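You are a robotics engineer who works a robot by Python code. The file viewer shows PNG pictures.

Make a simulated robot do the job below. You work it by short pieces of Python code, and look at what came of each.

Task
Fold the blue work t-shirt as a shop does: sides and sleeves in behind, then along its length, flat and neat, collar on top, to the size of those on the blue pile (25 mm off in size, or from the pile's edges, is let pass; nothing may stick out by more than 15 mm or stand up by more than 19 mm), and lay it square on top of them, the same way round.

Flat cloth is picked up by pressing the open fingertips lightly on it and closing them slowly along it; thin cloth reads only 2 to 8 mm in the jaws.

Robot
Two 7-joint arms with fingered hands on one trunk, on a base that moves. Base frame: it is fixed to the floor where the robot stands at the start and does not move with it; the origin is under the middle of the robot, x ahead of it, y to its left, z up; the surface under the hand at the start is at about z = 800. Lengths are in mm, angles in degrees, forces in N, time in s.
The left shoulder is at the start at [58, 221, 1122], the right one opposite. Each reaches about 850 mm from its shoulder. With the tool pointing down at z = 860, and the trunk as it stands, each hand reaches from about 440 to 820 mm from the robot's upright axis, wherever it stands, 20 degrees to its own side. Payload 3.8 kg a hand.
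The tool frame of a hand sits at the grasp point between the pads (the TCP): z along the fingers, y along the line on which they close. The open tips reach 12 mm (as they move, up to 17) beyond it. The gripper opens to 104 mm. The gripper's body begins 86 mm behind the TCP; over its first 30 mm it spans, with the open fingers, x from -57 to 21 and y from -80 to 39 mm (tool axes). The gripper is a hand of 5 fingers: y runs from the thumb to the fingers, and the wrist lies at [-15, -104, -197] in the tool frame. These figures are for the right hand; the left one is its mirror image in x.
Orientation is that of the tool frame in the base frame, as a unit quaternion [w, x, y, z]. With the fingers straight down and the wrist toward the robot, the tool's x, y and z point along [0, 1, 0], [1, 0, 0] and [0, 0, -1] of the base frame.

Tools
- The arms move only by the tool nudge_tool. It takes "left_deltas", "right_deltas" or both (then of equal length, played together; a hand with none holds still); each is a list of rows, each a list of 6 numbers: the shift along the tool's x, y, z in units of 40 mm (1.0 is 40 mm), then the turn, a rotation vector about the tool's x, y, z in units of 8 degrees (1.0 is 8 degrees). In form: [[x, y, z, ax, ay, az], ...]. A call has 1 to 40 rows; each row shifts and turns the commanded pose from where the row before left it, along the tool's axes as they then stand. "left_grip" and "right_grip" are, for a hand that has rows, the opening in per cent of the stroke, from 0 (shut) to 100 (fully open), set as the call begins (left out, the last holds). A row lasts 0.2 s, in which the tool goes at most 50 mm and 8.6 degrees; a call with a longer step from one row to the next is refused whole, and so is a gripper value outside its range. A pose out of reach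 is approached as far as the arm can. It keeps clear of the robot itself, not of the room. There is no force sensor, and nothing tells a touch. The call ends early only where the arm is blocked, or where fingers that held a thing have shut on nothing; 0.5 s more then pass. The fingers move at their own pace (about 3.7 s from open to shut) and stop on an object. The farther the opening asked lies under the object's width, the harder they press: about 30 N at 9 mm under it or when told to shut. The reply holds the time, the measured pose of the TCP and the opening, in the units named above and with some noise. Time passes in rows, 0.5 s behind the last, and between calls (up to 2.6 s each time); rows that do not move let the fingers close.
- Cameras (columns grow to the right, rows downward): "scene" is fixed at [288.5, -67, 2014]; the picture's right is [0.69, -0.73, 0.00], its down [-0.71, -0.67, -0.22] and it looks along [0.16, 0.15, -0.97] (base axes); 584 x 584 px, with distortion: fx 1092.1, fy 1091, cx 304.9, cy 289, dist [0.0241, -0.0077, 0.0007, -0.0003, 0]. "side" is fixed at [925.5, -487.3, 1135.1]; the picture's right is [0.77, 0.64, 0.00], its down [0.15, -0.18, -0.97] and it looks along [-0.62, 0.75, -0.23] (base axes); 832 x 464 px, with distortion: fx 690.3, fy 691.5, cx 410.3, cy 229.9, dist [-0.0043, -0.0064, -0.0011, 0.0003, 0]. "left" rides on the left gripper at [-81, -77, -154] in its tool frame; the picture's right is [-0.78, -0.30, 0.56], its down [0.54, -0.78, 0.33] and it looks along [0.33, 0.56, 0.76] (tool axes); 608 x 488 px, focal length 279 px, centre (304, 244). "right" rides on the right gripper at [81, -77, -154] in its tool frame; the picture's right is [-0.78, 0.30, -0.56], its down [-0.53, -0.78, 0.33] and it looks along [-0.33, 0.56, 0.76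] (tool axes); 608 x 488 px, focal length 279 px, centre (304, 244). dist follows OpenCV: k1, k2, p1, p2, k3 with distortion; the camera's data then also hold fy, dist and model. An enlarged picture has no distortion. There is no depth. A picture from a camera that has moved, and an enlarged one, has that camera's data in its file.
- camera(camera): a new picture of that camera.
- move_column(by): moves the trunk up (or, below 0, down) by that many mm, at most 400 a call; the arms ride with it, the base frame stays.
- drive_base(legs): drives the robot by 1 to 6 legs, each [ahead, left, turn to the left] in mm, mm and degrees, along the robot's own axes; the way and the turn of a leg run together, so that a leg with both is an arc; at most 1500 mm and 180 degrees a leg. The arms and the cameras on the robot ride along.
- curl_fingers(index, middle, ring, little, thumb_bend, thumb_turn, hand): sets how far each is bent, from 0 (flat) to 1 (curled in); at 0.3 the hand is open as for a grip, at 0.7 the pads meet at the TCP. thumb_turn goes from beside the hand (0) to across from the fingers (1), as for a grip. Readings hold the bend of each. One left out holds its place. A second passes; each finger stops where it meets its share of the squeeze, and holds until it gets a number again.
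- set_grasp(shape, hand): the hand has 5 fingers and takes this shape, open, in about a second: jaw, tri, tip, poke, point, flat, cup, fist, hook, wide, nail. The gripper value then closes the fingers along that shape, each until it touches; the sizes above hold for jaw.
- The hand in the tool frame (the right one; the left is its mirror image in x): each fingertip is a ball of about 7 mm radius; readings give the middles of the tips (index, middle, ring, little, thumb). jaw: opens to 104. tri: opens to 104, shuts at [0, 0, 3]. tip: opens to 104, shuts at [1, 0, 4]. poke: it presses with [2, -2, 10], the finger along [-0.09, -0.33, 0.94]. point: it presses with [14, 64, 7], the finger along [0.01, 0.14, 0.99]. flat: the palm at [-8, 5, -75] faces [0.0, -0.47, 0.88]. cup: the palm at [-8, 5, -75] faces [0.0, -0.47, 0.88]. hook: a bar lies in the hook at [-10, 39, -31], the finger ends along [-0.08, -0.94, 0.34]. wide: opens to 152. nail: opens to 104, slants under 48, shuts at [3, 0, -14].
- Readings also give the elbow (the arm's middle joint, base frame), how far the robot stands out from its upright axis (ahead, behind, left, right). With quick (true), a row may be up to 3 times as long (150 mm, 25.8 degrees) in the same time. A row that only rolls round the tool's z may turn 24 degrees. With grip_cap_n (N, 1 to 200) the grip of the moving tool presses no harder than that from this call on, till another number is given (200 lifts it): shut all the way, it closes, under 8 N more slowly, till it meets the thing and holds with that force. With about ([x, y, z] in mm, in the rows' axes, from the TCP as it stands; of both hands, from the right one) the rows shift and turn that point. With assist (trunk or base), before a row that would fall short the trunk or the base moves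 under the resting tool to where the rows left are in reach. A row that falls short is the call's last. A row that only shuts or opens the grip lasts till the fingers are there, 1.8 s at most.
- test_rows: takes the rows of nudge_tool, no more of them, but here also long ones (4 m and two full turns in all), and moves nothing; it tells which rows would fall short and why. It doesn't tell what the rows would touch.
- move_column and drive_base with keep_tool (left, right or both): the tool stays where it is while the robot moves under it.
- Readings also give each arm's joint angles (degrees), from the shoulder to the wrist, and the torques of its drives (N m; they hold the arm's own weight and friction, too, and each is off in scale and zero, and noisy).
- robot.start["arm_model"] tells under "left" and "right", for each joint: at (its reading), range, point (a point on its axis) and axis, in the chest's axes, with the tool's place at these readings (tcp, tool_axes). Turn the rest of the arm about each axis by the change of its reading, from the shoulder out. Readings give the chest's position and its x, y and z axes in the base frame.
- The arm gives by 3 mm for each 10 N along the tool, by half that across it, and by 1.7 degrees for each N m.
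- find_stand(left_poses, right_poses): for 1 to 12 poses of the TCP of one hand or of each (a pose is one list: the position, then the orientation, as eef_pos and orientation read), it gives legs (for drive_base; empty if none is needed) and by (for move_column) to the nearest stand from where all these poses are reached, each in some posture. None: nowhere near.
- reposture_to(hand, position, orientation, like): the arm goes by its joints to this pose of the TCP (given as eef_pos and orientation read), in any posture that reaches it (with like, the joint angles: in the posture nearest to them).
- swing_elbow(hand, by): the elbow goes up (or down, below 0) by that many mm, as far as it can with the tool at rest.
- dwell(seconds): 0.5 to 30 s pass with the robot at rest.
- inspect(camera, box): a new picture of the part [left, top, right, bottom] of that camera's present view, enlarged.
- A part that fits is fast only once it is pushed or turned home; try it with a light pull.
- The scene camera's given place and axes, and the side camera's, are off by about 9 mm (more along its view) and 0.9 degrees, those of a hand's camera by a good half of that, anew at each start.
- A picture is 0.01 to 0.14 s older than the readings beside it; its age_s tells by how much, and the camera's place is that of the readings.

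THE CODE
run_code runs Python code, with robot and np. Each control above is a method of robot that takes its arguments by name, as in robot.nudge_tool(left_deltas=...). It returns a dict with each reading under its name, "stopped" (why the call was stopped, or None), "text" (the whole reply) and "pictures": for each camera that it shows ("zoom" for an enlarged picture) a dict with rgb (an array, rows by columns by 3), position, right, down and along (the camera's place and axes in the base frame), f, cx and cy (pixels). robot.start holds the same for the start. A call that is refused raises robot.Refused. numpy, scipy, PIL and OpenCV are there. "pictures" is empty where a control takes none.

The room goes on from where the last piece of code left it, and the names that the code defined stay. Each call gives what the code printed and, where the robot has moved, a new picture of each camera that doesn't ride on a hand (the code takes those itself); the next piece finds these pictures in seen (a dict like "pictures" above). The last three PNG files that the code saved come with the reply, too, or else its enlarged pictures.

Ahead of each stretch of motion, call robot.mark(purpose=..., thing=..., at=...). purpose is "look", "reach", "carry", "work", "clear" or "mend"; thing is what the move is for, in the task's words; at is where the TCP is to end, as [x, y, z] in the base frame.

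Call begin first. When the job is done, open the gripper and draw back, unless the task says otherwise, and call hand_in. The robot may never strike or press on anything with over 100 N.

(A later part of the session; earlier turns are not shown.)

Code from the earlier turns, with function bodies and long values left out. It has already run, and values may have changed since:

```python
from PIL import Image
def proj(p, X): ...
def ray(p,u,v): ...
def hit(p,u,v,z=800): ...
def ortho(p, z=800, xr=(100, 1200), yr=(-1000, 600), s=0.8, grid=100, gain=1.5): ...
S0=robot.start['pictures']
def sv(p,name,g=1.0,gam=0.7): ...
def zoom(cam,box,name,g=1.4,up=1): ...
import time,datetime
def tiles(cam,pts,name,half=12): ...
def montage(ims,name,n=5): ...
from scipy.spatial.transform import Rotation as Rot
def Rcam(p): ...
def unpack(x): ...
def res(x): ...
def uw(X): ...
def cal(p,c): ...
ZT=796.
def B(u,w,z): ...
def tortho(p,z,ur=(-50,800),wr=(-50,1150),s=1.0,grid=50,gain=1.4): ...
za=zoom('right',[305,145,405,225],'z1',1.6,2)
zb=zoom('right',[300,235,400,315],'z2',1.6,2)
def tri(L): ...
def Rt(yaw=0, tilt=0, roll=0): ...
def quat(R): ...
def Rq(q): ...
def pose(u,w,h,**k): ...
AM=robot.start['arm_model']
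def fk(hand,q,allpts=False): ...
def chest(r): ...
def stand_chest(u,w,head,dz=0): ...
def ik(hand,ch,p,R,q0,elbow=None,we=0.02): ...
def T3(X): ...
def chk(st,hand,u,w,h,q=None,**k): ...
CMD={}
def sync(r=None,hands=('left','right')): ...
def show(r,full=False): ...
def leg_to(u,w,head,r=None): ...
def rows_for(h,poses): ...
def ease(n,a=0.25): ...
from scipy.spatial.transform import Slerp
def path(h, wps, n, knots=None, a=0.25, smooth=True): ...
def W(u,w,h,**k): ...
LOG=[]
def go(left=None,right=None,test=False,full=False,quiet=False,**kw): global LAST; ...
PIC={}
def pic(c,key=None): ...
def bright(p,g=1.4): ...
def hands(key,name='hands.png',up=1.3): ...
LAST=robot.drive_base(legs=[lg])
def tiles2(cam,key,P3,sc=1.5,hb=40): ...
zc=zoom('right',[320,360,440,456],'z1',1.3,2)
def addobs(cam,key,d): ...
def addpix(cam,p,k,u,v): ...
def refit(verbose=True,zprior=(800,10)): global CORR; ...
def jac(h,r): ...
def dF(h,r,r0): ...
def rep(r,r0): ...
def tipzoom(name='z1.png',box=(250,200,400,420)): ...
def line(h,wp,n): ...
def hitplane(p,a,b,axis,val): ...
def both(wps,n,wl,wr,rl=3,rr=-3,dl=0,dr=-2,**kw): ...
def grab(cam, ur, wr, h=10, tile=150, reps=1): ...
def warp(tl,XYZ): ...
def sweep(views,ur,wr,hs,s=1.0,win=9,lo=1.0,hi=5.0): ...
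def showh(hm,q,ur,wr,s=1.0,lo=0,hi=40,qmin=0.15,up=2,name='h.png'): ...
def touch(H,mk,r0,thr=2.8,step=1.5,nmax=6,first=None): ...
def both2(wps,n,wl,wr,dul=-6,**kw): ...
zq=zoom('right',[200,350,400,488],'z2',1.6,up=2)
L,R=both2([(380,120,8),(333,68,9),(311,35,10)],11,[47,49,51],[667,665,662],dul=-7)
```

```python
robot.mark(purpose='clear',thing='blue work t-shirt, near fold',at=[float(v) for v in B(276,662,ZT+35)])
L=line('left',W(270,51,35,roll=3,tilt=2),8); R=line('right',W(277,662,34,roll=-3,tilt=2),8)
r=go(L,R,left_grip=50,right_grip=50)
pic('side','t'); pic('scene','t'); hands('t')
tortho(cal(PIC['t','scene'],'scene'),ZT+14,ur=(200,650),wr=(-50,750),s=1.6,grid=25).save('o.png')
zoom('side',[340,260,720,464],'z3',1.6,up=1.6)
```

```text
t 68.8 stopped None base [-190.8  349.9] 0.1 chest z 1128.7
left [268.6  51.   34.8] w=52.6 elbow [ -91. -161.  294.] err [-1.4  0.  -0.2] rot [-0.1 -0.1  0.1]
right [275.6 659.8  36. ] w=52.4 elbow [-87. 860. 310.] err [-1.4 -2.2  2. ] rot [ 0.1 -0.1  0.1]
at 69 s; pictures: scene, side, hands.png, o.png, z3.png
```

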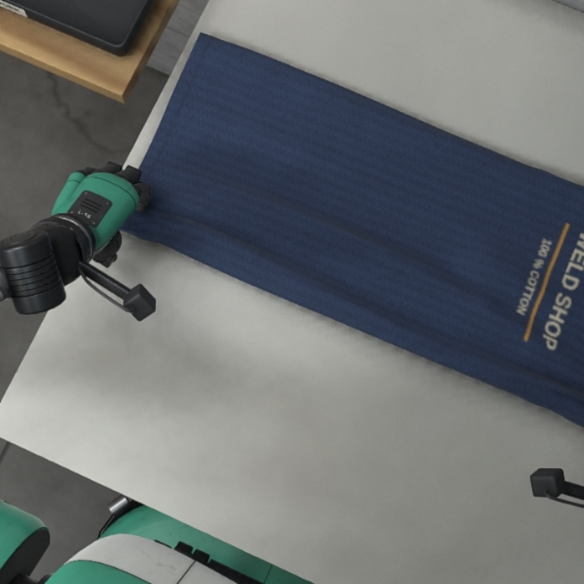

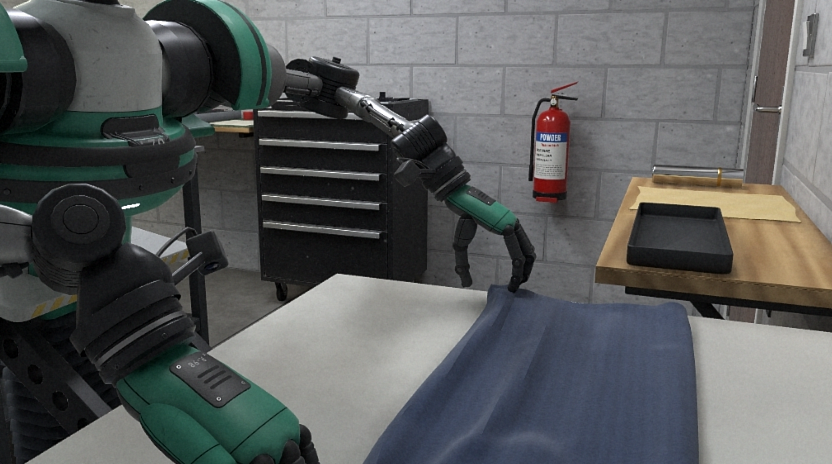

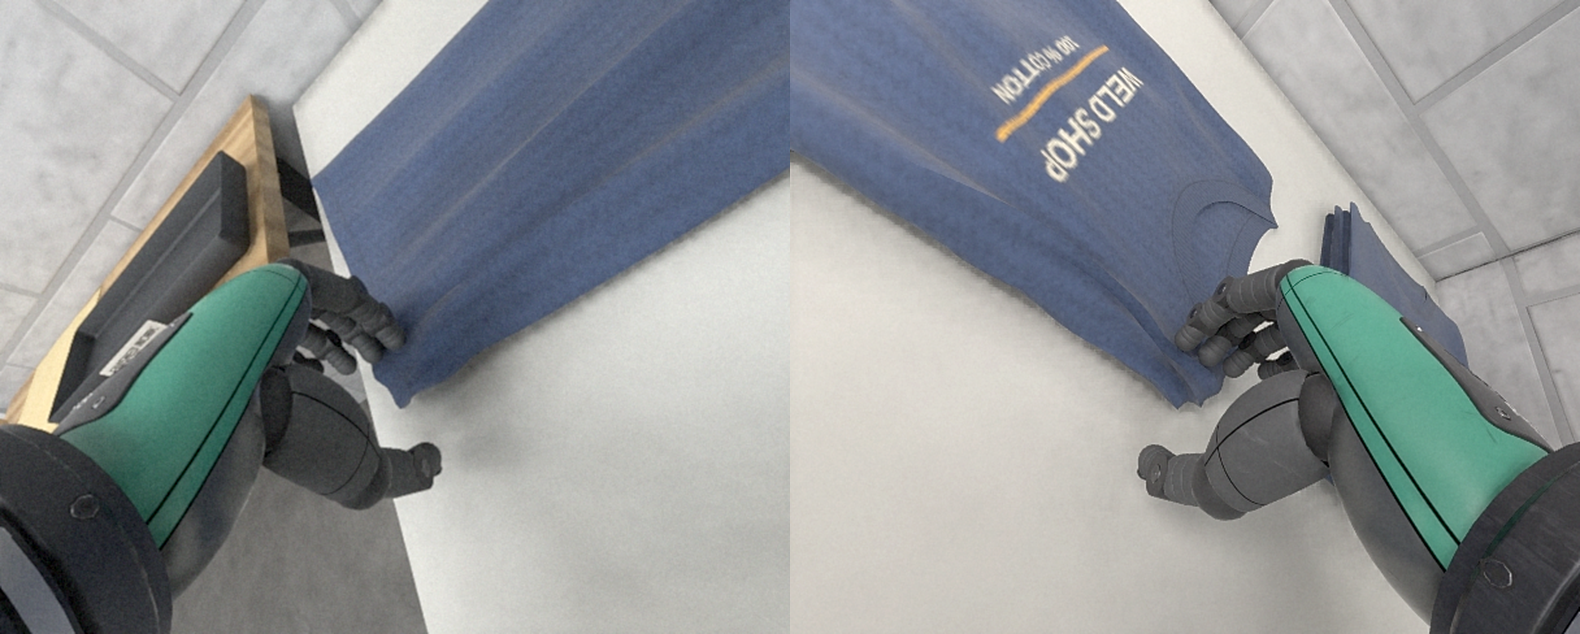

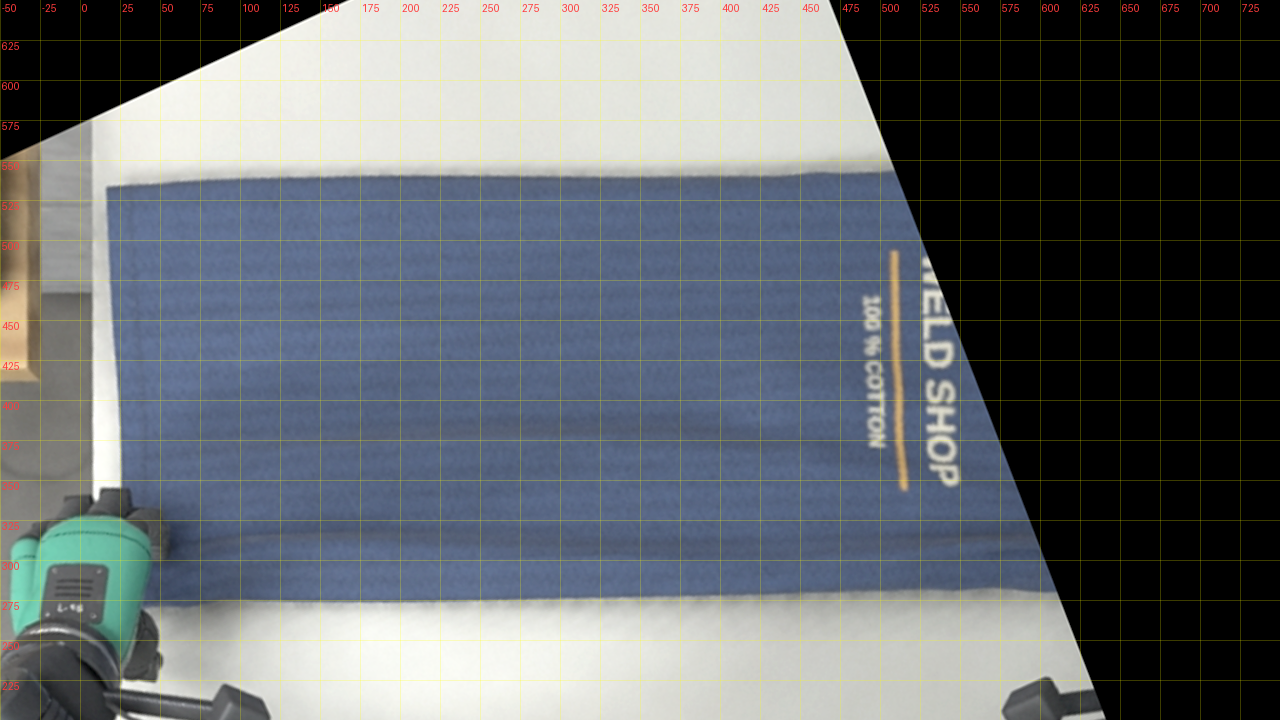

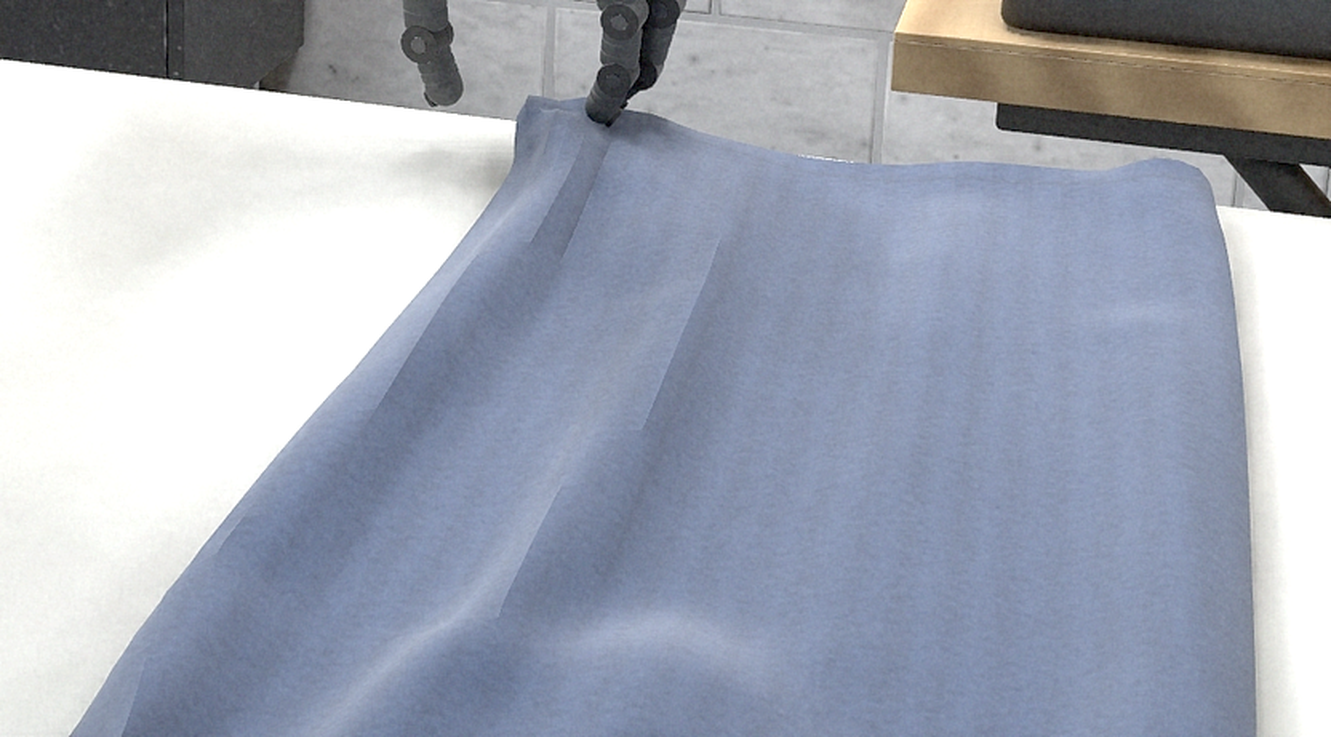

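```python
qa=cal(za,'right'); qq=cal(zq,'right'); qc=cal(zc,'right'); qb=cal(zb,'right')
for k,L in {'collar R':[(qa,906/2,437/2),(qq,873/2,375/2)],'rib R':[(qa,960/2,505/2),(qq,908/2,443/2)],'far-right':[(qa,1120/2,610/2),(qq,1020/2,550/2)],'neck low':[(qa,775/2,610/2),(qq,715/2,601/2)]}.items():
    X,e=tri(L); print(k,T3(X),np.round(e,1))
zt_=zoom('right',[390,140,530,300],'z1',1.6,2)
sd=cal(S0['side'],'side')
# scissor links in the first side picture (zoom 1.5x of [0,120,300,400]): outer edges
k_=832*1.5/ (280*832/464); x0=150-0.5*280*832/464
def s2(a,b): return (x0+a/k_,120+b/k_)
print(s2(170,375),s2(637,270))
for nm,yy,P_ in (('right link',-120,[(240,400),(320,530),(398,662)]),('left link',120,[(545,345),(600,430),(652,512)]),('right knee',-120,[(330,675)])):
    for a,b in P_:
        d=ray(sd,*s2(a,b)); o=sd['position']; X=o+d*(yy-o[1])/d[1]; print(nm,X.round())
```

```text
collar R [631.4 990.   31.1] [0.3 0.3]
rib R [ 616.  1004.1   34. ] [0. 0.]
far-right [ 598.1 1046.9   43.8] [0.3 0.3]
neck low [551.7 928.7  39.5] [1.2 1.2]
(-32.64367816091955, 270.8620689655172) (155.22988505747128, 228.6206896551724)
right link [-203. -120.  810.]
right link [-104. -120.  751.]
right link [ -17. -120.  695.]
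left link [-293.  120.  776.]
left link [-222.  120.  724.]
left link [-158.  120.  676.]
right knee [-120. -120.  653.]
at 69 s; pictures: z1.png
```

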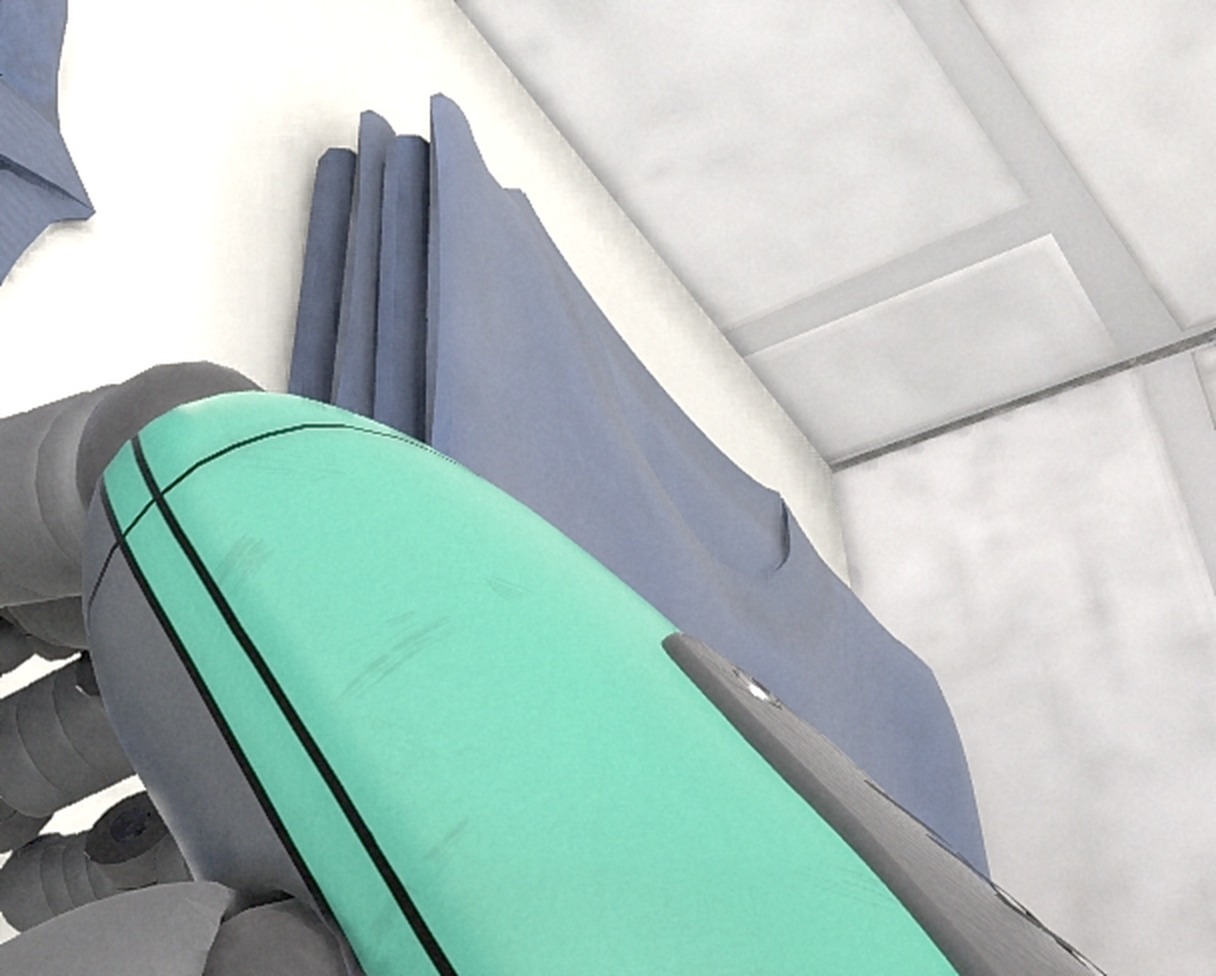

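```python
qt=cal(zt_,'right')
for k,L in {'collar R':[(qa,906/2,437/2),(qq,873/2,375/2),(qt,780/2,493/2)],'collar L':[(qa,455/2,202/2),(qt,522/2,191/2)],'far-left':[(qa,280/2,183/2),(qt,438/2,94/2)],'far-right':[(qa,1120/2,610/2),(qq,1020/2,550/2),(qt,930/2,668/2)],
 'up1':[(qa,218/2,192/2),(qt,368/2,111/2)],'low2':[(qa,243/2,248/2),(qt,398/2,136/2)],'low1':[(qa,185/2,254/2),(qt,330/2,149/2)],'corner of walls':[(qa,1087/2,285/2),(qt,834/2,468/2)]}.items():
    X,e=tri(L); print(k,T3(X),np.round(e,1))
# near right corner from plain pictures
for k in ('a','e'): bright(PIC[k,'right']).crop((340,340,470,470)).resize((780,780),Image.LANCZOS).save(f'c_{k}.png')
montage([Image.open('c_a.png'),Image.open('c_e.png')],'z2.png',2)
bright(PIC['n','side'],1.8).crop((0,220,300,464)).resize((1200,976),Image.LANCZOS).save('z3.png')
```

```text
collar R [630.1 990.2  32.3] [1.  1.6 2.7]
collar L [628.4 848.8  31.6] [2. 2.]
far-left [596.5 791.4  42.1] [1.9 1.9]
far-right [ 596.7 1046.7   45.2] [0.9 1.7 2.7]
up1 [607.  790.8  22.9] [2.5 2.5]
low2 [584.1 788.8  33.5] [2.1 2.1]
low1 [595.2 788.4  14.5] [2.3 2.3]
corner of walls [ 736.2 1092.1   15.7] [2.1 2.1]
at 69 s; pictures: c_e.png, z2.png, z3.png
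```

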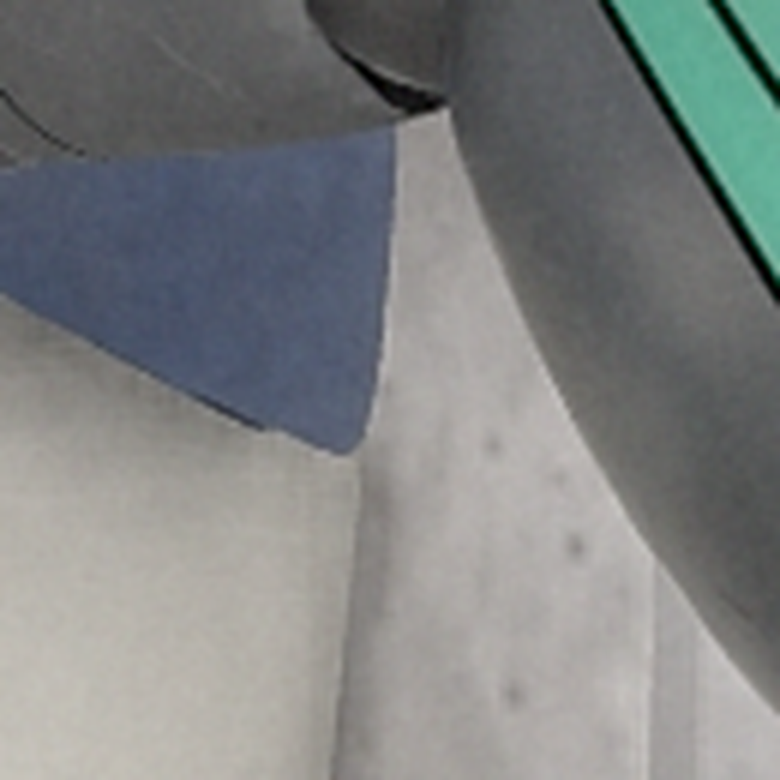

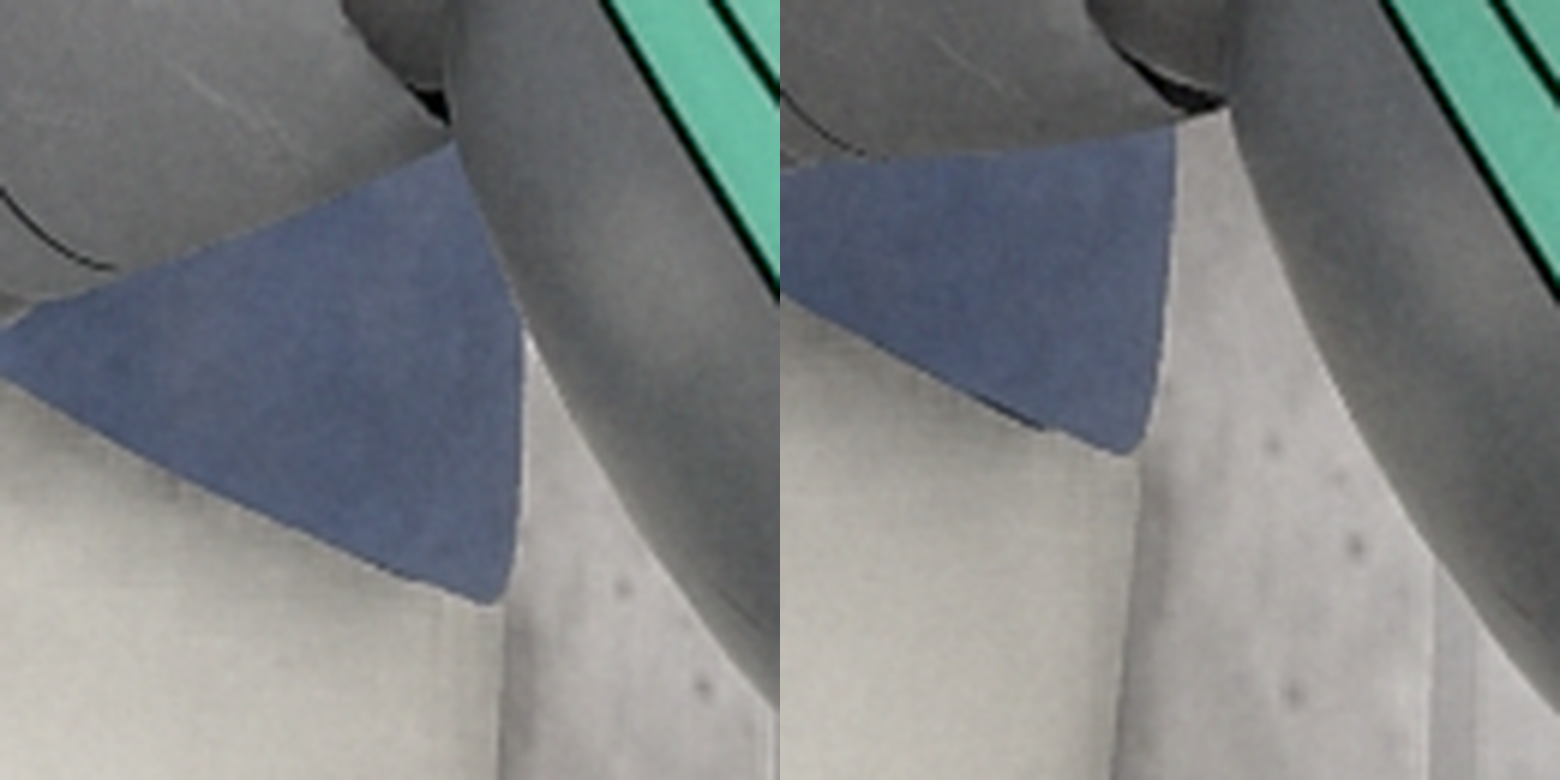

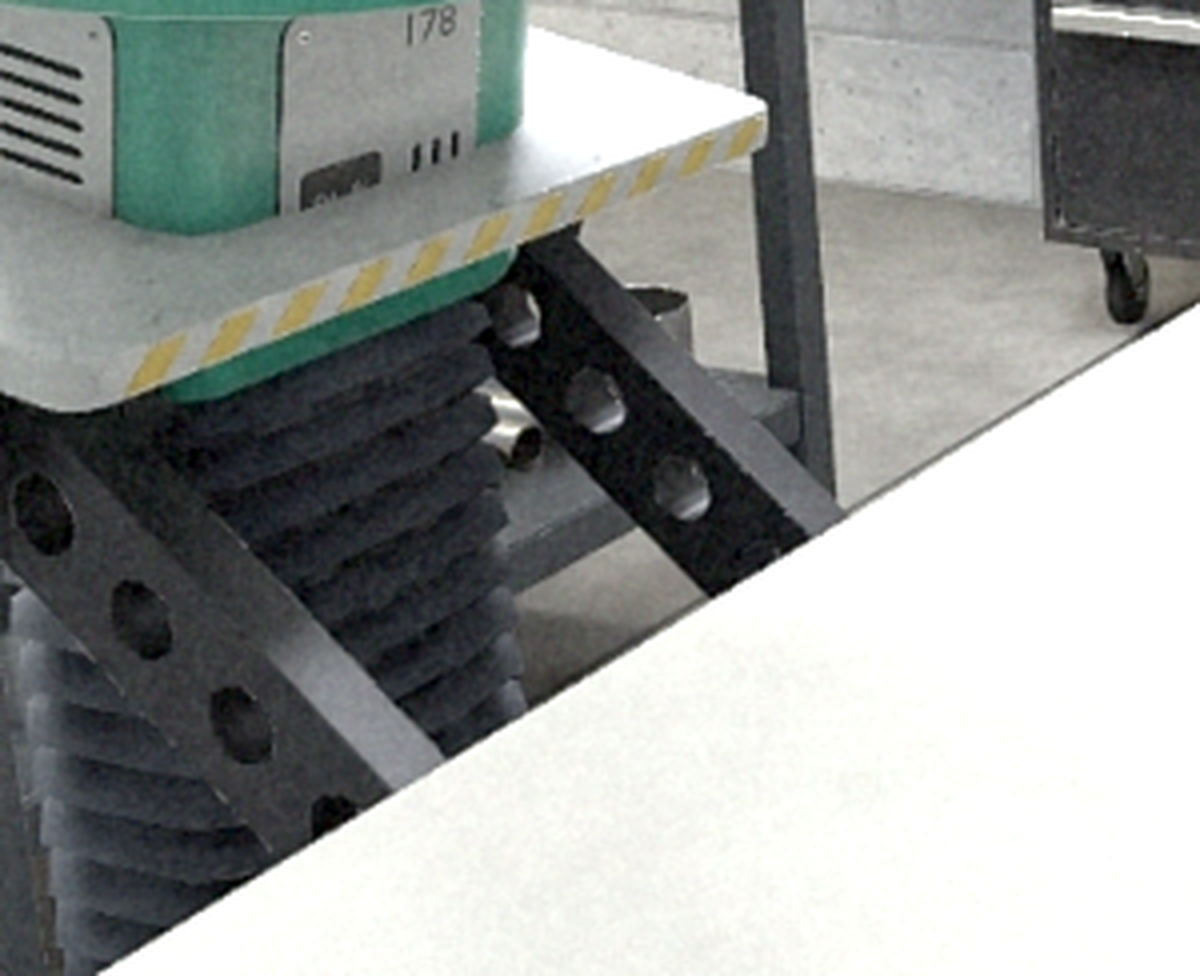

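```python
sd=cal(PIC['n','side'],'side')
def s3(a,b): return (a/4,220+b/4)
print('platform',[hitplane(sd,*s3(765,102),'w',350-146),hitplane(sd,*s3(125,365),'w',350+146)])
for yy in (100,120,135):
    print(yy,'left link front',[hitplane(sd,*s3(a,b),'w',350-yy).tolist() for a,b in ((585,235),(700,365),(843,512))],'right',[hitplane(sd,*s3(a,b),'w',350+yy).tolist() for a,b in ((200,550),(270,655),(388,790))])
# emulate the arm's choice of elbow: damped least squares along the path
def track(hand,ch,q,poses,wq=np.ones(7),sub=3):
    c,Rc=ch; lo,hi=np.array(AM[hand]['range']).T; q=np.array(q,float); out=[]
    for p,R in poses:
        for it in range(12):
            pp,RR,ps,ax=fk(hand,q,True)
            e=np.r_[Rc.T@(p-c)-pp,200*Rot.from_matrix(Rc.T@R@RR.T).as_rotvec()]
            if np.linalg.norm(e)<0.3: break
            J=np.array([np.r_[np.cross(ax[i],pp-ps[i]),200*ax[i]] for i in range(7)]).T; w_=wq.copy().astype(float)
            for k in range(3):
                dq=w_*(J.T@np.linalg.solve((J*w_)@J.T+25*np.eye(6),e*min(1,15/np.linalg.norm(e))))
                bad=((q+np.degrees(dq)<lo+1)&(dq<0))|((q+np.degrees(dq)>hi-1)&(dq>0))
                if not (bad&(w_>0)).any(): break
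                w_[bad]=0
            q=q+np.degrees(dq)
        pp,RR,ps,ax=fk(hand,q,True)
        out.append((q.copy(),np.linalg.norm(e),T3(c+Rc@ps[3]),T3(c+Rc@ps[5])))
    return out
def rpose(r,h): return np.array(r[h+'_eef_pos']),Rq(r[h+'_orientation'])
def interp(a,b,n):
    s=np.arange(1,n+1)/n
    return list(zip(a[0]+(b[0]-a[0])*s[:,None],Slerp([0,1],Rot.from_matrix([a[1],b[1]]))(s).as_matrix()))
for h in ('left','right'):
    for i in range(len(LOG)-1):
        a,b=LOG[i],LOG[i+1]
        if np.linalg.norm(rpose(a,h)[0]-rpose(b,h)[0])>100:
            o=track(h,chest(b),a[h+'_joint angles'],interp(rpose(a,h),rpose(b,h),12))[-1]
            print(h,i,'model elbow',o[2].round(),'real',T3(np.array(b[h+'_elbow'])).round())
```

```text
platform [array([-126.3,  204. ,   86.4]), array([-95. , 496. ,  92.4])]
100 left link front [[-170.3, 250.0, 45.5], [-125.0, 250.0, 3.6], [-69.0, 250.0, -42.2]] right [[-132.9, 450.0, 16.3], [-111.2, 450.0, -11.9], [-73.0, 450.0, -46.0]]
120 left link front [[-188.8, 230.0, 37.4], [-142.3, 230.0, -5.6], [-84.8, 230.0, -52.7]] right [[-108.7, 470.0, 28.6], [-87.9, 470.0, 1.4], [-51.1, 470.0, -31.4]]
135 left link front [[-202.7, 215.0, 31.3], [-155.3, 215.0, -12.6], [-96.6, 215.0, -60.6]] right [[-90.6, 485.0, 37.8], [-70.4, 485.0, 11.4], [-34.7, 485.0, -20.4]]
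left 7 model elbow [  20. -104.  228.] real [  20. -105.  230.]
left 8 model elbow [ -67. -158.  312.] real [ -66. -158.  310.]
left 9 model elbow [  18. -112.  247.] real [  18. -112.  248.]
left 11 model elbow [122.  11. 235.] real [122.  12. 234.]
left 13 model elbow [  17. -107.  228.] real [  16. -110.  236.]
left 14 model elbow [ -85. -159.  284.] real [ -85. -159.  283.]
left 19 model elbow [102. -50. 287.] real [101. -51. 287.]
left 21 model elbow [  -4. -127.  251.] real [  -5. -127.  252.]
left 22 model elbow [-104. -164.  316.] real [-104. -164.  317.]
left 23 model elbow [118. -29. 301.] real [117. -29. 301.]
left 24 model elbow [  27. -104.  237.] real [  26. -104.  237.]
left 25 model elbow [ -86. -157.  275.] real [ -85. -158.  277.]
right 7 model elbow [ 19. 822. 293.] real [ 19. 823. 297.]
right 8 model elbow [-82. 860. 338.] real [-83. 860. 338.]
right 9 model elbow [  8. 829. 309.] real [  8. 830. 309.]
right 11 model elbow [125. 704. 268.] real [125. 704. 268.]
right 13 model elbow [ 13. 826. 295.] real [ 12. 827. 300.]
right 14 model elbow [-78. 859. 306.] real [-78. 859. 306.]
right 19 model elbow [ 85. 773. 337.] real [ 83. 773. 340.]
right 21 model elbow [-13. 840. 311.] real [-14. 840. 311.]
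right 22 model elbow [-108.  863.  319.] real [-108.  863.  319.]
right 23 model elbow [102. 751. 346.] real [102. 752. 349.]
right 24 model elbow [ 19. 823. 304.] real [ 19. 823. 304.]
right 25 model elbow [-77. 858. 303.] real [-78. 858. 302.]
at 69 s; pictures: none, as the robot has not moved
```

```python
def rideR(p,R,ch0,ch1):
    T=ch1[1]@ch0[1].T; return ch1[0]+T@(p-ch0[0]),T@R
def margin(h,q):
    lo,hi=np.array(AM[h]['range']).T; return np.minimum(q-lo,hi-q)
PIN={'left':dict(u=512,roll=-4),'right':dict(u=306,roll=4)}
def poseA(h,w,z,tilt=0,du=0,yaw=-90): return W(PIN[h]['u']+du,w,z,yaw=yaw,tilt=tilt,roll=PIN[h]['roll'])
ch_now=chest(LAST)
def evalA(st,verbose=False):
    ch=stand_chest(*st); res={}
    for h in ('left','right'):
        p,R=CMD[h]; up=(p+[0,0,110],R); o=track(h,ch_now,LAST[h+'_joint angles'],interp((p,R),up,3))
        s=rideR(*up,ch_now,ch)
        seq=[s,poseA(h,362,110),poseA(h,362,24),poseA(h,390,24),poseA(h,470,200,20),poseA(h,530,385,45)]
        q=o[-1][0]; rows=[]
        for a,b in zip(seq[:-1],seq[1:]):
            o=track(h,ch,q,interp(a,b,8)); q=o[-1][0]; rows.append(o[-1])
        res[h]=rows
        if verbose:
            for q,e,el,wr in rows: print(h,q.round(),'err %.1f'%e,el.round(),wr.round())
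    return [(round(max(r[1] for r in res[h]),1),round(min(margin(h,r[0])[[0,1,2,4,5,6]].min() for r in res[h]),0),round(min(r[0][3] for r in res[h]),0)) for h in res]
for st in [(-190,250,-30),(-185,250,-35),(-185,290,-30),(-185,290,-35),(-185,220,-35),(-185,220,-28),(-175,250,-32),(-175,300,-28),(-185,350,-30)]:
    print(st,evalA(st))
evalA((-185,250,-33),True)
```

```text
(-190, 250, -30) [(np.float64(0.2), np.float64(31.0), np.float64(15.0)), (np.float64(0.2), np.float64(1.0), np.float64(56.0))]
(-185, 250, -35) [(np.float64(0.1), np.float64(32.0), np.float64(42.0)), (np.float64(23.4), np.float64(1.0), np.float64(57.0))]
(-185, 290, -30) [(np.float64(0.3), np.float64(30.0), np.float64(39.0)), (np.float64(26.7), np.float64(1.0), np.float64(59.0))]
(-185, 290, -35) [(np.float64(0.1), np.float64(31.0), np.float64(50.0)), (np.float64(41.2), np.float64(1.0), np.float64(63.0))]
(-185, 220, -35) [(np.float64(0.3), np.float64(33.0), np.float64(33.0)), (np.float64(3.7), np.float64(1.0), np.float64(57.0))]
(-185, 220, -28) [(np.float64(10.1), np.float64(29.0), np.float64(15.0)), (np.float64(0.2), np.float64(1.0), np.float64(65.0))]
(-175, 250, -32) [(np.float64(0.2), np.float64(32.0), np.float64(41.0)), (np.float64(0.2), np.float64(1.0), np.float64(59.0))]
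(-175, 300, -28) [(np.float64(0.3), np.float64(30.0), np.float64(43.0)), (np.float64(18.6), np.float64(1.0), np.float64(61.0))]
(-185, 350, -30) [(np.float64(0.1), np.float64(28.0), np.float64(49.0)), (np.float64(58.1), np.float64(1.0), np.float64(67.0))]
left [ 74.  38. -40.  56.  85. -83. -50.] err 0.3 [269.  82. 244.] [540. 258. 306.]
left [ 68.  36. -41.  51.  85. -76. -56.] err 0.1 [259.  87. 214.] [541. 258. 220.]
left [ 70.  32. -42.  46.  84. -75. -56.] err 0.0 [261. 112. 219.] [541. 286. 220.]
left [ 80.  28. -34.  48.  91. -76. -51.] err 0.1 [272. 135. 262.] [541. 305. 348.]
left [ 94.  20. -24.  36.  99. -70. -55.] err 0.1 [270. 177. 324.] [541. 318. 450.]
right [  95.  -18.  -89.   67. -123.  114.  -43.] err 15.3 [ 36. 514. 306.] [261. 273. 308.]
right [  83.  -21.  -91.   60. -134.  109.  -45.] err 9.8 [ 29. 494. 250.] [267. 267. 222.]
right [  83.  -20.  -90.   58. -136.  110.  -47.] err 0.0 [ 28. 499. 249.] [277. 286. 220.]
right [ 120.  -18. -109.   65. -106.  114.  -50.] err 0.1 [ 26. 509. 408.] [277. 305. 348.]
right [ 143.  -22. -122.   61. -105.  114.  -70.] err 0.2 [-13. 468. 494.] [277. 318. 450.]
at 69 s; pictures: none, as the robot has not moved
```

```python
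def fast_ik(hand,ch,p,R,q,lim=False,it=40):
    c,Rc=ch; q=np.array(q,float)
    for _ in range(it):
        pp,RR,ps,ax=fk(hand,q,True)
        e=np.r_[Rc.T@(p-c)-pp,200*Rot.from_matrix(Rc.T@R@RR.T).as_rotvec()]
        J=np.array([np.r_[np.cross(ax[i],pp-ps[i]),200*ax[i]] for i in range(7)]).T
        if np.linalg.norm(e)<0.2: break
        q=q+np.degrees(J.T@np.linalg.solve(J@J.T+25*np.eye(6),e*min(1,60/np.linalg.norm(e))))
    return q,np.linalg.norm(e),J,c+Rc@ps[3]
def best_margin(hand,ch,p,R,q):
    q,e,J,el=fast_ik(hand,ch,p,R,q)
    if e>1: return -99,q,el
    mg=lambda q: margin(hand,q)[[0,1,2,4,5,6]].min()
    best=(mg(q),q,el)
    for sgn in (1,-1):
        qq=q.copy(); JJ=J; nprev=None
        for k in range(16):
            n=np.linalg.svd(JJ)[2][-1]
            if nprev is None: n=n*sgn
            elif n@nprev<0: n=-n
            nprev=n; qq,e,JJ,el=fast_ik(hand,ch,p,R,qq+8*n,it=6)
            if mg(qq)>best[0]: best=(mg(qq),qq,el)
            elif mg(qq)<best[0]-8: break
    return best
def reachd(hand,ch,p,R):
    c,Rc=ch; sh=c+Rc@np.array(AM[hand]['point'][1]); wr=p+R@np.array([15 if hand=='left' else -15,-104,-197.]); return np.linalg.norm(wr-sh)
qR=np.array([83,-20,-90,58,-136,110,-47.])
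t0=time.time()
for st in [(-185,262,-30,0),(-185,262,-30,60),(-185,262,-30,-50),(-175,274,-30,0),(-175,274,-26,0),(-175,274,-34,0),(-175,274,-32,80),(-165,285,-30,100),(-200,246,-34,0),(-200,246,-38,0),(-210,235,-38,0),(-221,218,-40,0),(-221,218,-44,0),(-221,218,-40,-50)]:
    ch=stand_chest(*st); m,q,el=best_margin('right',ch,*poseA('right',353,24),qR)
    print(st,'R margin %.0f'%m,q.round(),T3(el).round(),'dR %.0f dL %.0f'%(reachd('right',ch,*poseA('right',353,24)),reachd('left',ch,*poseA('left',381,24))))
print(time.time()-t0)
```

```text
(-185, 262, -30, 0) R margin -2 [  82.  -25.  -90.   54. -136.  112.  -44.] [ 41. 476. 249.] dR 580 dL 598
(-185, 262, -30, 60) R margin -4 [  73.  -27.  -91.   46. -144.  106.  -46.] [ 29. 457. 277.] dR 594 dL 611
(-185, 262, -30, -50) R margin -1 [  90.  -24.  -90.   57. -128.  115.  -43.] [ 48. 485. 232.] dR 573 dL 591
(-175, 274, -30, 0) R margin -2 [  81.  -25.  -90.   56. -136.  113.  -42.] [ 50. 486. 246.] dR 576 dL 585
(-175, 274, -26, 0) R margin 4 [  87.  -19.  -96.   61. -124.  111.  -36.] [ 71. 501. 266.] dR 564 dL 599
(-175, 274, -34, 0) R margin -8 [  81.  -31.  -91.   50. -136.  111.  -46.] [ 36. 470. 251.] dR 588 dL 571
(-175, 274, -32, 80) R margin -9 [  68.  -32.  -89.   41. -151.  104.  -48.] [ 23. 448. 284.] dR 602 dL 598
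(-165, 285, -30, 100) R margin -7 [  65.  -30.  -90.   43. -152.  104.  -44.] [ 34. 459. 292.] dR 599 dL 599
(-200, 246, -34, 0) R margin -9 [  83.  -32.  -91.   42. -136.  106.  -51.] [ 12. 440. 258.] dR 600 dL 603
(-200, 246, -38, 0) R margin -17 [  82.  -40.  -92.   33. -137.  102.  -55.] [ -4. 415. 264.] dR 611 dL 590
(-210, 235, -38, 0) R margin -19 [  83.  -42.  -92.   26. -137.   99.  -58.] [-15. 393. 268.] dR 617 dL 602
(-221, 218, -40, 0) R margin -99 [  83.  -54.  -94.    2. -137.   90.  -68.] [-34. 363. 274.] dR 628 dL 612
(-221, 218, -44, 0) R margin -99 [ 102.  -48. -123.   30.  -94.   90.  -55.] [-39. 434. 365.] dR 640 dL 599
(-221, 218, -40, -50) R margin -24 [  90.  -47.  -88.   18. -136.   99.  -65.] [-31. 361. 246.] dR 622 dL 605
0.23233795166015625
at 69 s; pictures: none, as the robot has not moved
```

```python
PIN={'left':dict(u=515,roll=-3,yaw=-89),'right':dict(u=302,roll=5,yaw=-85)}
def poseA(h,w,z,tilt=0,du=0): return W(PIN[h]['u']+du,w,z,yaw=PIN[h]['yaw'],tilt=tilt,roll=PIN[h]['roll'])
def camc(h,p,R): return p+R@np.array([86 if h=='right' else -86,-85,-165.])
def camgap(a,b): return np.linalg.norm(camc('left',*a)-camc('right',*b))
print('cam gap',camgap(poseA('left',353,24),poseA('right',353,24)))
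def evalA(st,verbose=False):
    ch=stand_chest(*st); res={}
    for h in ('left','right'):
        p,R=CMD[h]; up=(p+[0,0,110],R); o=track(h,ch_now,LAST[h+'_joint angles'],interp((p,R),up,3))
        s=rideR(*up,ch_now,ch)
        seq=[s,poseA(h,353,100),poseA(h,353,24),poseA(h,381,24),poseA(h,460,200,20,-5),poseA(h,510,400,42,-30)]
        q=o[-1][0]; rows=[]
        for a,b in zip(seq[:-1],seq[1:]):
            o=track(h,ch,q,interp(a,b,8)); q=o[-1][0]; rows.append(o[-1])
        res[h]=rows
        if verbose:
            for q,e,el,wr in rows: print(h,q.round(),'err %.1f'%e,el.round(),wr.round())
    print(st,[(round(float(max(r[1] for r in res[h])),1),round(float(min(margin(h,r[0])[[0,1,2,4,5,6]].min() for r in res[h]))),round(float(min(r[0][3] for r in res[h])))) for h in res])
    return res
for st in [(-185,270,-25),(-185,270,-28),(-185,285,-25),(-180,275,-26),(-180,290,-24),(-180,310,-22),(-190,262,-29),(-175,330,-20)]: evalA(st)
resA=evalA((-184,272,-27),True)
```

```text
cam gap 71.08741633040738
(-185, 270, -25) [(0.1, 33, 34), (0.2, 1, 66)]
(-185, 270, -28) [(0.1, 33, 42), (0.2, 1, 62)]
(-185, 285, -25) [(0.1, 32, 37), (0.2, 1, 63)]
(-180, 275, -26) [(0.1, 32, 42), (0.2, 1, 66)]
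(-180, 290, -24) [(0.1, 32, 39), (0.2, 1, 66)]
(-180, 310, -22) [(0.1, 31, 38), (0.2, 1, 64)]
(-190, 262, -29) [(0.1, 33, 40), (0.2, 1, 61)]
(-175, 330, -20) [(0.1, 30, 39), (0.2, 1, 64)]
left [ 77.  32. -42.  51.  84. -83. -54.] err 0.0 [254.  91. 246.] [538. 248. 296.]
left [ 71.  30. -43.  46.  84. -76. -60.] err 0.1 [245.  98. 220.] [538. 248. 220.]
left [ 74.  26. -44.  41.  83. -75. -60.] err 0.0 [247. 123. 226.] [538. 276. 220.]
left [ 82.  24. -35.  47.  91. -76. -53.] err 0.1 [257. 135. 264.] [532. 294. 349.]
left [ 91.  19. -27.  49.  97. -71. -46.] err 0.1 [260. 156. 312.] [507. 301. 476.]
right [  97.  -18.  -93.   67. -119.  114.  -40.] err 0.1 [ 64. 515. 312.] [261. 252. 295.]
right [  90.  -19.  -99.   64. -122.  107.  -38.] err 0.1 [ 60. 506. 276.] [261. 252. 219.]
right [  91.  -14.  -99.   68. -122.  107.  -38.] err 0.0 [ 58. 533. 278.] [261. 280. 219.]
right [ 123.  -11. -109.   78. -102.  114.  -43.] err 0.1 [ 43. 540. 429.] [251. 298. 348.]
right [ 155.  -13. -120.   80.  -94.  114.  -61.] err 0.2 [-37. 496. 548.] [222. 305. 475.]
(-184, 272, -27) [(0.1, 32, 41), (0.2, 1, 64)]
at 69 s; pictures: none, as the robot has not moved
```

```python
stA=(-190,290,-25); resA=evalA(stA)
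chA=stand_chest(*stA)
HALF=106.5
def pair(u,w,z,yaw,tilt,dy=(0,0),ro=(-3,5),tl=(0,0)):
    # midpoint, direction of the fold, and each hand's own offsets (left, right)
    a=np.radians(yaw); lu,lw=-np.sin(a),-np.cos(a)
    return {'left':W(u+HALF*lu,w+HALF*lw,z,yaw=yaw+dy[0],tilt=tilt+tl[0],roll=ro[0]),'right':W(u-HALF*lu,w-HALF*lw,z,yaw=yaw+dy[1],tilt=tilt+tl[1],roll=ro[1])}
def swing(h,ch,q,p,R,by):
    q,e,J,el=fast_ik(h,ch,p,R,q); z0=el[2]
    for k in range(200):
        n=np.linalg.svd(J)[2][-1]; q2,e,J2,el2=fast_ik(h,ch,p,R,q+2*n,it=6)
        if (el2[2]-el[2])*by<0: q2,e,J2,el2=fast_ik(h,ch,p,R,q-2*n,it=6)
        if margin(h,q2).min()<1 or (el2[2]-el[2])*np.sign(by)<0.3: break
        q,J,el=q2,J2,el2
        if abs(el[2]-z0)>=abs(by): break
    return q
def evalB(stB,mid,by=0,verbose=True,lay=None,qs=None):
    chB=stand_chest(*stB); out={}
    for h in ('left','right'):
        q=resA[h][-1][0]; top=poseA(h,510,400,42,-30)
        o=track(h,chA,q,interp(top,mid[h],10)); q=o[-1][0]
        if h=='right' and by: q=swing(h,chA,q,*mid[h],by)
        s=rideR(*mid[h],chA,chB); o0=track(h,chB,q,[s]); rows=[o0[-1]]; rows[0]=(rows[0][0],o[-1][1],*rows[0][2:])
        seq=[s]+[l[h] for l in lay]
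        for a,b in zip(seq[:-1],seq[1:]):
            o=track(h,chB,q,interp(a,b,8)); q=o[-1][0]; rows.append(o[-1])
        out[h]=rows
        if verbose:
            for q,e,el,wr in rows: print(h,q.round(),'err %.1f'%e,'mg %.0f'%margin(h,q).min(),el.round(),wr.round())
    return out
WC=920
lay=[pair(645,WC,405,0,50,(-25,-12),(-3,0)),pair(590,WC,350,0,45,(-25,-12),(-3,0)),pair(450,WC,215,0,30,(-22,-10),(-5,-2)),pair(300,WC,80,0,12,(-15,-8),(-10,-4))]
print([round(camgap(l['left'],l['right'])) for l in lay])
mid=pair(400,520,410,-25,42,(-8,3))
for stB,by in [((-190,650,-10),0),((-190,650,-10),200),((-190,650,-10),-300)]:
    print(stB,by); evalB(stB,mid,by,lay=lay)
```

```text
(-190, 290, -25) [(0.1, 32, 35), (0.2, 1, 61)]
[107, 106, 98, 85]
(-190, 650, -10) 0
left [ 79.  41. -36. 111.  34. -71.  40.] err 0.2 mg 33 [161. 305. 266.] [267. 526. 486.]
left [103.  -5. -48.  25.  34. -23.  19.] err 0.1 mg 18 [185. 540. 361.] [458. 699. 451.]
left [ 88.   7. -50.  60.  20. -41.  36.] err 0.2 mg 30 [198. 481. 287.] [408. 701. 415.]
left [ 70.  15. -53.  95.  14. -67.  49.] err 0.1 mg 38 [174. 435. 198.] [288. 713. 332.]
left [ 53.  16. -61. 112.   9. -85.  65.] err 0.1 mg 30 [125. 426. 128.] [176. 729. 246.]
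right [ 159.   31. -131.  108. -132.   45.  -78.] err 0.0 mg 11 [ -41. 1036.  540.] [210. 831. 485.]
right [ 120.    9. -139.   22.  -91.   10. -130.] err 0.1 mg 8 [105. 953. 408.] [428. 996. 452.]
right [ 131.   26. -135.   61. -142.   22.  -85.] err 0.0 mg 12 [  52. 1029.  450.] [378. 997. 416.]
right [ 141.   47. -143.  100. -147.   34.  -85.] err 0.1 mg 4 [ -28. 1106.  449.] [ 262. 1002.  334.]
right [ 138.   69. -146.  121. -143.   43. -103.] err 0.1 mg 1 [-104. 1160.  382.] [ 158. 1008.  252.]
(-190, 650, -10) 200
left [ 79.  41. -36. 111.  34. -71.  40.] err 0.2 mg 33 [161. 305. 266.] [267. 526. 486.]
left [103.  -5. -48.  25.  34. -23.  19.] err 0.1 mg 18 [185. 540. 361.] [458. 699. 451.]
left [ 88.   7. -50.  60.  20. -41.  36.] err 0.2 mg 30 [198. 481. 287.] [408. 701. 415.]
left [ 70.  15. -53.  95.  14. -67.  49.] err 0.1 mg 38 [174. 435. 198.] [288. 713. 332.]
left [ 53.  16. -61. 112.   9. -85.  65.] err 0.1 mg 30 [125. 426. 128.] [176. 729. 246.]
right [ 169.   22. -143.  108. -132.   36.  -66.] err 0.0 mg 1 [-63. 991. 577.] [210. 831. 485.]
right [ 121.    9. -141.   22.  -89.   10. -130.] err 0.1 mg 6 [105. 952. 409.] [428. 996. 452.]
right [ 132.   26. -137.   61. -142.   21.  -84.] err 0.0 mg 10 [  52. 1028.  452.] [378. 997. 416.]
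right [ 142.   46. -144.  100. -147.   33.  -84.] err 0.1 mg 3 [ -28. 1104.  453.] [ 262. 1002.  334.]
right [ 137.   69. -145.  121. -143.   44. -104.] err 0.1 mg 2 [-104. 1160.  381.] [ 158. 1008.  252.]
(-190, 650, -10) -300
left [ 79.  41. -36. 111.  34. -71.  40.] err 0.2 mg 33 [161. 305. 266.] [267. 526. 486.]
left [103.  -5. -48.  25.  34. -23.  19.] err 0.1 mg 18 [185. 540. 361.] [458. 699. 451.]
left [ 88.   7. -50.  60.  20. -41.  36.] err 0.2 mg 30 [198. 481. 287.] [408. 701. 415.]
left [ 70.  15. -53.  95.  14. -67.  49.] err 0.1 mg 38 [174. 435. 198.] [288. 713. 332.]
left [ 53.  16. -61. 112.   9. -85.  65.] err 0.1 mg 30 [125. 426. 128.] [176. 729. 246.]
right [  80.   24.  -39.  108. -163.   81. -136.] err 0.0 mg 1 [  78. 1024.  254.] [210. 831. 485.]
right [ 103.    9.  -42.   23. -157.   24. -160.] err 0.2 mg 7 [114. 956. 363.] [428. 996. 452.]
right [  85.   25.  -42.   61. -161.   42. -149.] err 0.2 mg 3 [  80. 1030.  280.] [378. 997. 416.]
right [  62.   48.  -39.  100. -154.   59. -141.] err 0.1 mg 10 [ -25. 1110.  215.] [ 262. 1002.  334.]
right [  40.   70.  -37.  121. -145.   60. -132.] err 0.1 mg 19 [-136. 1156.  237.] [ 158. 1008.  252.]
at 69 s; pictures: none, as the robot has not moved
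```

```python
def flip(q):
    q=np.array(q,float); q[4]+=180*(1 if q[4]<0 else -1); q[5]*=-1; q[6]+=180*(1 if q[6]<0 else -1); return q
qf=flip(resA['right'][0][0]); print(qf.round(), np.linalg.norm(fk('right',qf)[0]-fk('right',resA['right'][0][0])[0]))
resA0=dict(resA)
q=qf; rows=[]; seq=[poseA('right',353,100),poseA('right',353,100),poseA('right',353,24),poseA('right',381,24),poseA('right',460,200,20,-5),poseA('right',510,400,42,-30)]
for a,b in zip(seq[:-1],seq[1:]):
    o=track('right',chA,q,interp(a,b,8)); q=o[-1][0]; rows.append(o[-1]); print(q.round(),round(o[-1][1],1),o[-1][2].round())
resA['right']=rows
def evalR(stB,mid,by,lay):
    o=evalB(stB,mid,by,False,lay); print(stB,by)
    for q,e,el,wr in o['right']: print('  ',q.round(),'err %.1f'%e,'mg %.0f'%margin('right',q).min(),el.round(),wr.round())
    print('   left err',[round(float(r[1]),1) for r in o['left']],'mg',[round(float(margin('left',r[0]).min())) for r in o['left']])
for stB,by in [((-190,650,-10),-400),((-190,650,-10),-450),((-190,630,-8),-600)]: evalR(stB,mid,by,lay)
```

```text
[  97.  -19.  -93.   65.   62. -114.  141.] 0.16561735423164645
[  97.  -19.  -93.   65.   62. -114.  141.] 0.1 [ 66. 517. 314.]
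[  90.  -21. -100.   61.   59. -107.  142.] 0.1 [ 62. 508. 277.]
[  91.  -15. -100.   66.   59. -107.  142.] 0.0 [ 62. 535. 279.]
[ 124.  -13. -111.   76.   81. -114.  138.] 0.1 [ 45. 542. 433.]
[ 156.  -15. -122.   79.   89. -114.  119.] 0.2 [-36. 497. 548.]
(-190, 650, -10) -400
   [ 63. -11. -12. 108.  -8. -84.   9.] err 0.0 mg 12 [ 87. 860. 181.] [210. 831. 485.]
   [ 99.   1.  -1.  23.  -1. -25.   3.] err 0.2 mg 21 [119. 936. 354.] [428. 996. 452.]
   [ 76.   3.  -1.  61.   1. -46.   1.] err 0.2 mg 26 [106. 942. 239.] [378. 997. 416.]
   [ 47.   7.   2. 100.   6. -70.  -2.] err 0.1 mg 30 [ 23. 949. 114.] [ 262. 1002.  334.]
   [ 21.  10.   8. 121.  11. -84.  -5.] err 0.1 mg 23 [-95. 947.  50.] [ 158. 1008.  252.]
   left err [0.2, 0.1, 0.2, 0.1, 0.1] mg [33, 18, 30, 38, 30]
(-190, 650, -10) -450
   [ 63. -11. -12. 108.  -8. -84.   9.] err 0.0 mg 12 [ 87. 860. 181.] [210. 831. 485.]
   [ 99.   1.  -1.  23.  -1. -25.   3.] err 0.2 mg 21 [119. 936. 354.] [428. 996. 452.]
   [ 76.   3.  -1.  61.   1. -46.   1.] err 0.2 mg 26 [106. 942. 239.] [378. 997. 416.]
   [ 47.   7.   2. 100.   6. -70.  -2.] err 0.1 mg 30 [ 23. 949. 114.] [ 262. 1002.  334.]
   [ 21.  10.   8. 121.  11. -84.  -5.] err 0.1 mg 23 [-95. 947.  50.] [ 158. 1008.  252.]
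   left err [0.2, 0.1, 0.2, 0.1, 0.1] mg [33, 18, 30, 38, 30]
(-190, 630, -8) -600
   [ 63. -11. -12. 108.  -8. -84.   9.] err 0.0 mg 12 [ 94. 830. 181.] [216. 797. 485.]
   [ 97.   5.   0.  27.   3. -28.  -3.] err 0.1 mg 25 [126. 924. 342.] [428. 996. 452.]
   [ 76.   7.   2.  62.   4. -46.  -2.] err 0.2 mg 30 [110. 930. 236.] [378. 997. 416.]
   [ 46.  10.   6. 100.   9. -70.  -4.] err 0.1 mg 33 [ 26. 938. 113.] [ 262. 1002.  334.]
   [ 19.  12.  13. 121.  14. -84.  -7.] err 0.1 mg 23 [-93. 934.  51.] [ 158. 1008.  252.]
   left err [0.2, 12.1, 0.3, 0.1, 0.1] mg [33, 12, 25, 36, 32]
at 69 s; pictures: none, as the robot has not moved
```

```python
resA=resA0
zb_=zoom('side',[440,255,580,333],'b1')
robot.mark(purpose='work',thing='blue work t-shirt, ends of the near fold',at=[float(v) for v in B(262,658,ZT+22)])
r0=LAST
L=path('left',[W(255,52,38,roll=3,tilt=0),W(253,52,22,roll=3,tilt=0)],5); R=path('right',[W(263,658,37,roll=-3,tilt=0),W(261,658,21,roll=-3,tilt=0)],5)
r=go(L,R,quiet=True); rep(r,r0)
zoom('side',[440,255,580,333],'b2'); tipzoom(box=(250,200,420,420))
montage([Image.open('b1.png'),Image.open('b2.png')],'z2.png',2)
```

```text
left  cmd h 22.0 pos [251.4  52.3  22.2] w 52.6 F [0.  0.1 0.4 0.5] tq [6.95, 8.21, 6.84, 1.9, -0.65, 0.4, -0.02] tipz [4.1 4.  0.2 3.6] tipy [ 33.1  33.2  33.6 -34.4]
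  right cmd h 21.0 pos [259.3 656.   22.7] w 52.4 F [-0.1  0.1  1.3  1.1] tq [6.49, 4.29, 7.13, 1.64, -0.45, -0.23, 0.06] tipz [4.  3.3 0.  2.4] tipy [ 32.8  32.8  33.5 -33.8]
at 70 s; pictures: scene, side, b2.png, z1.png, z2.png
```

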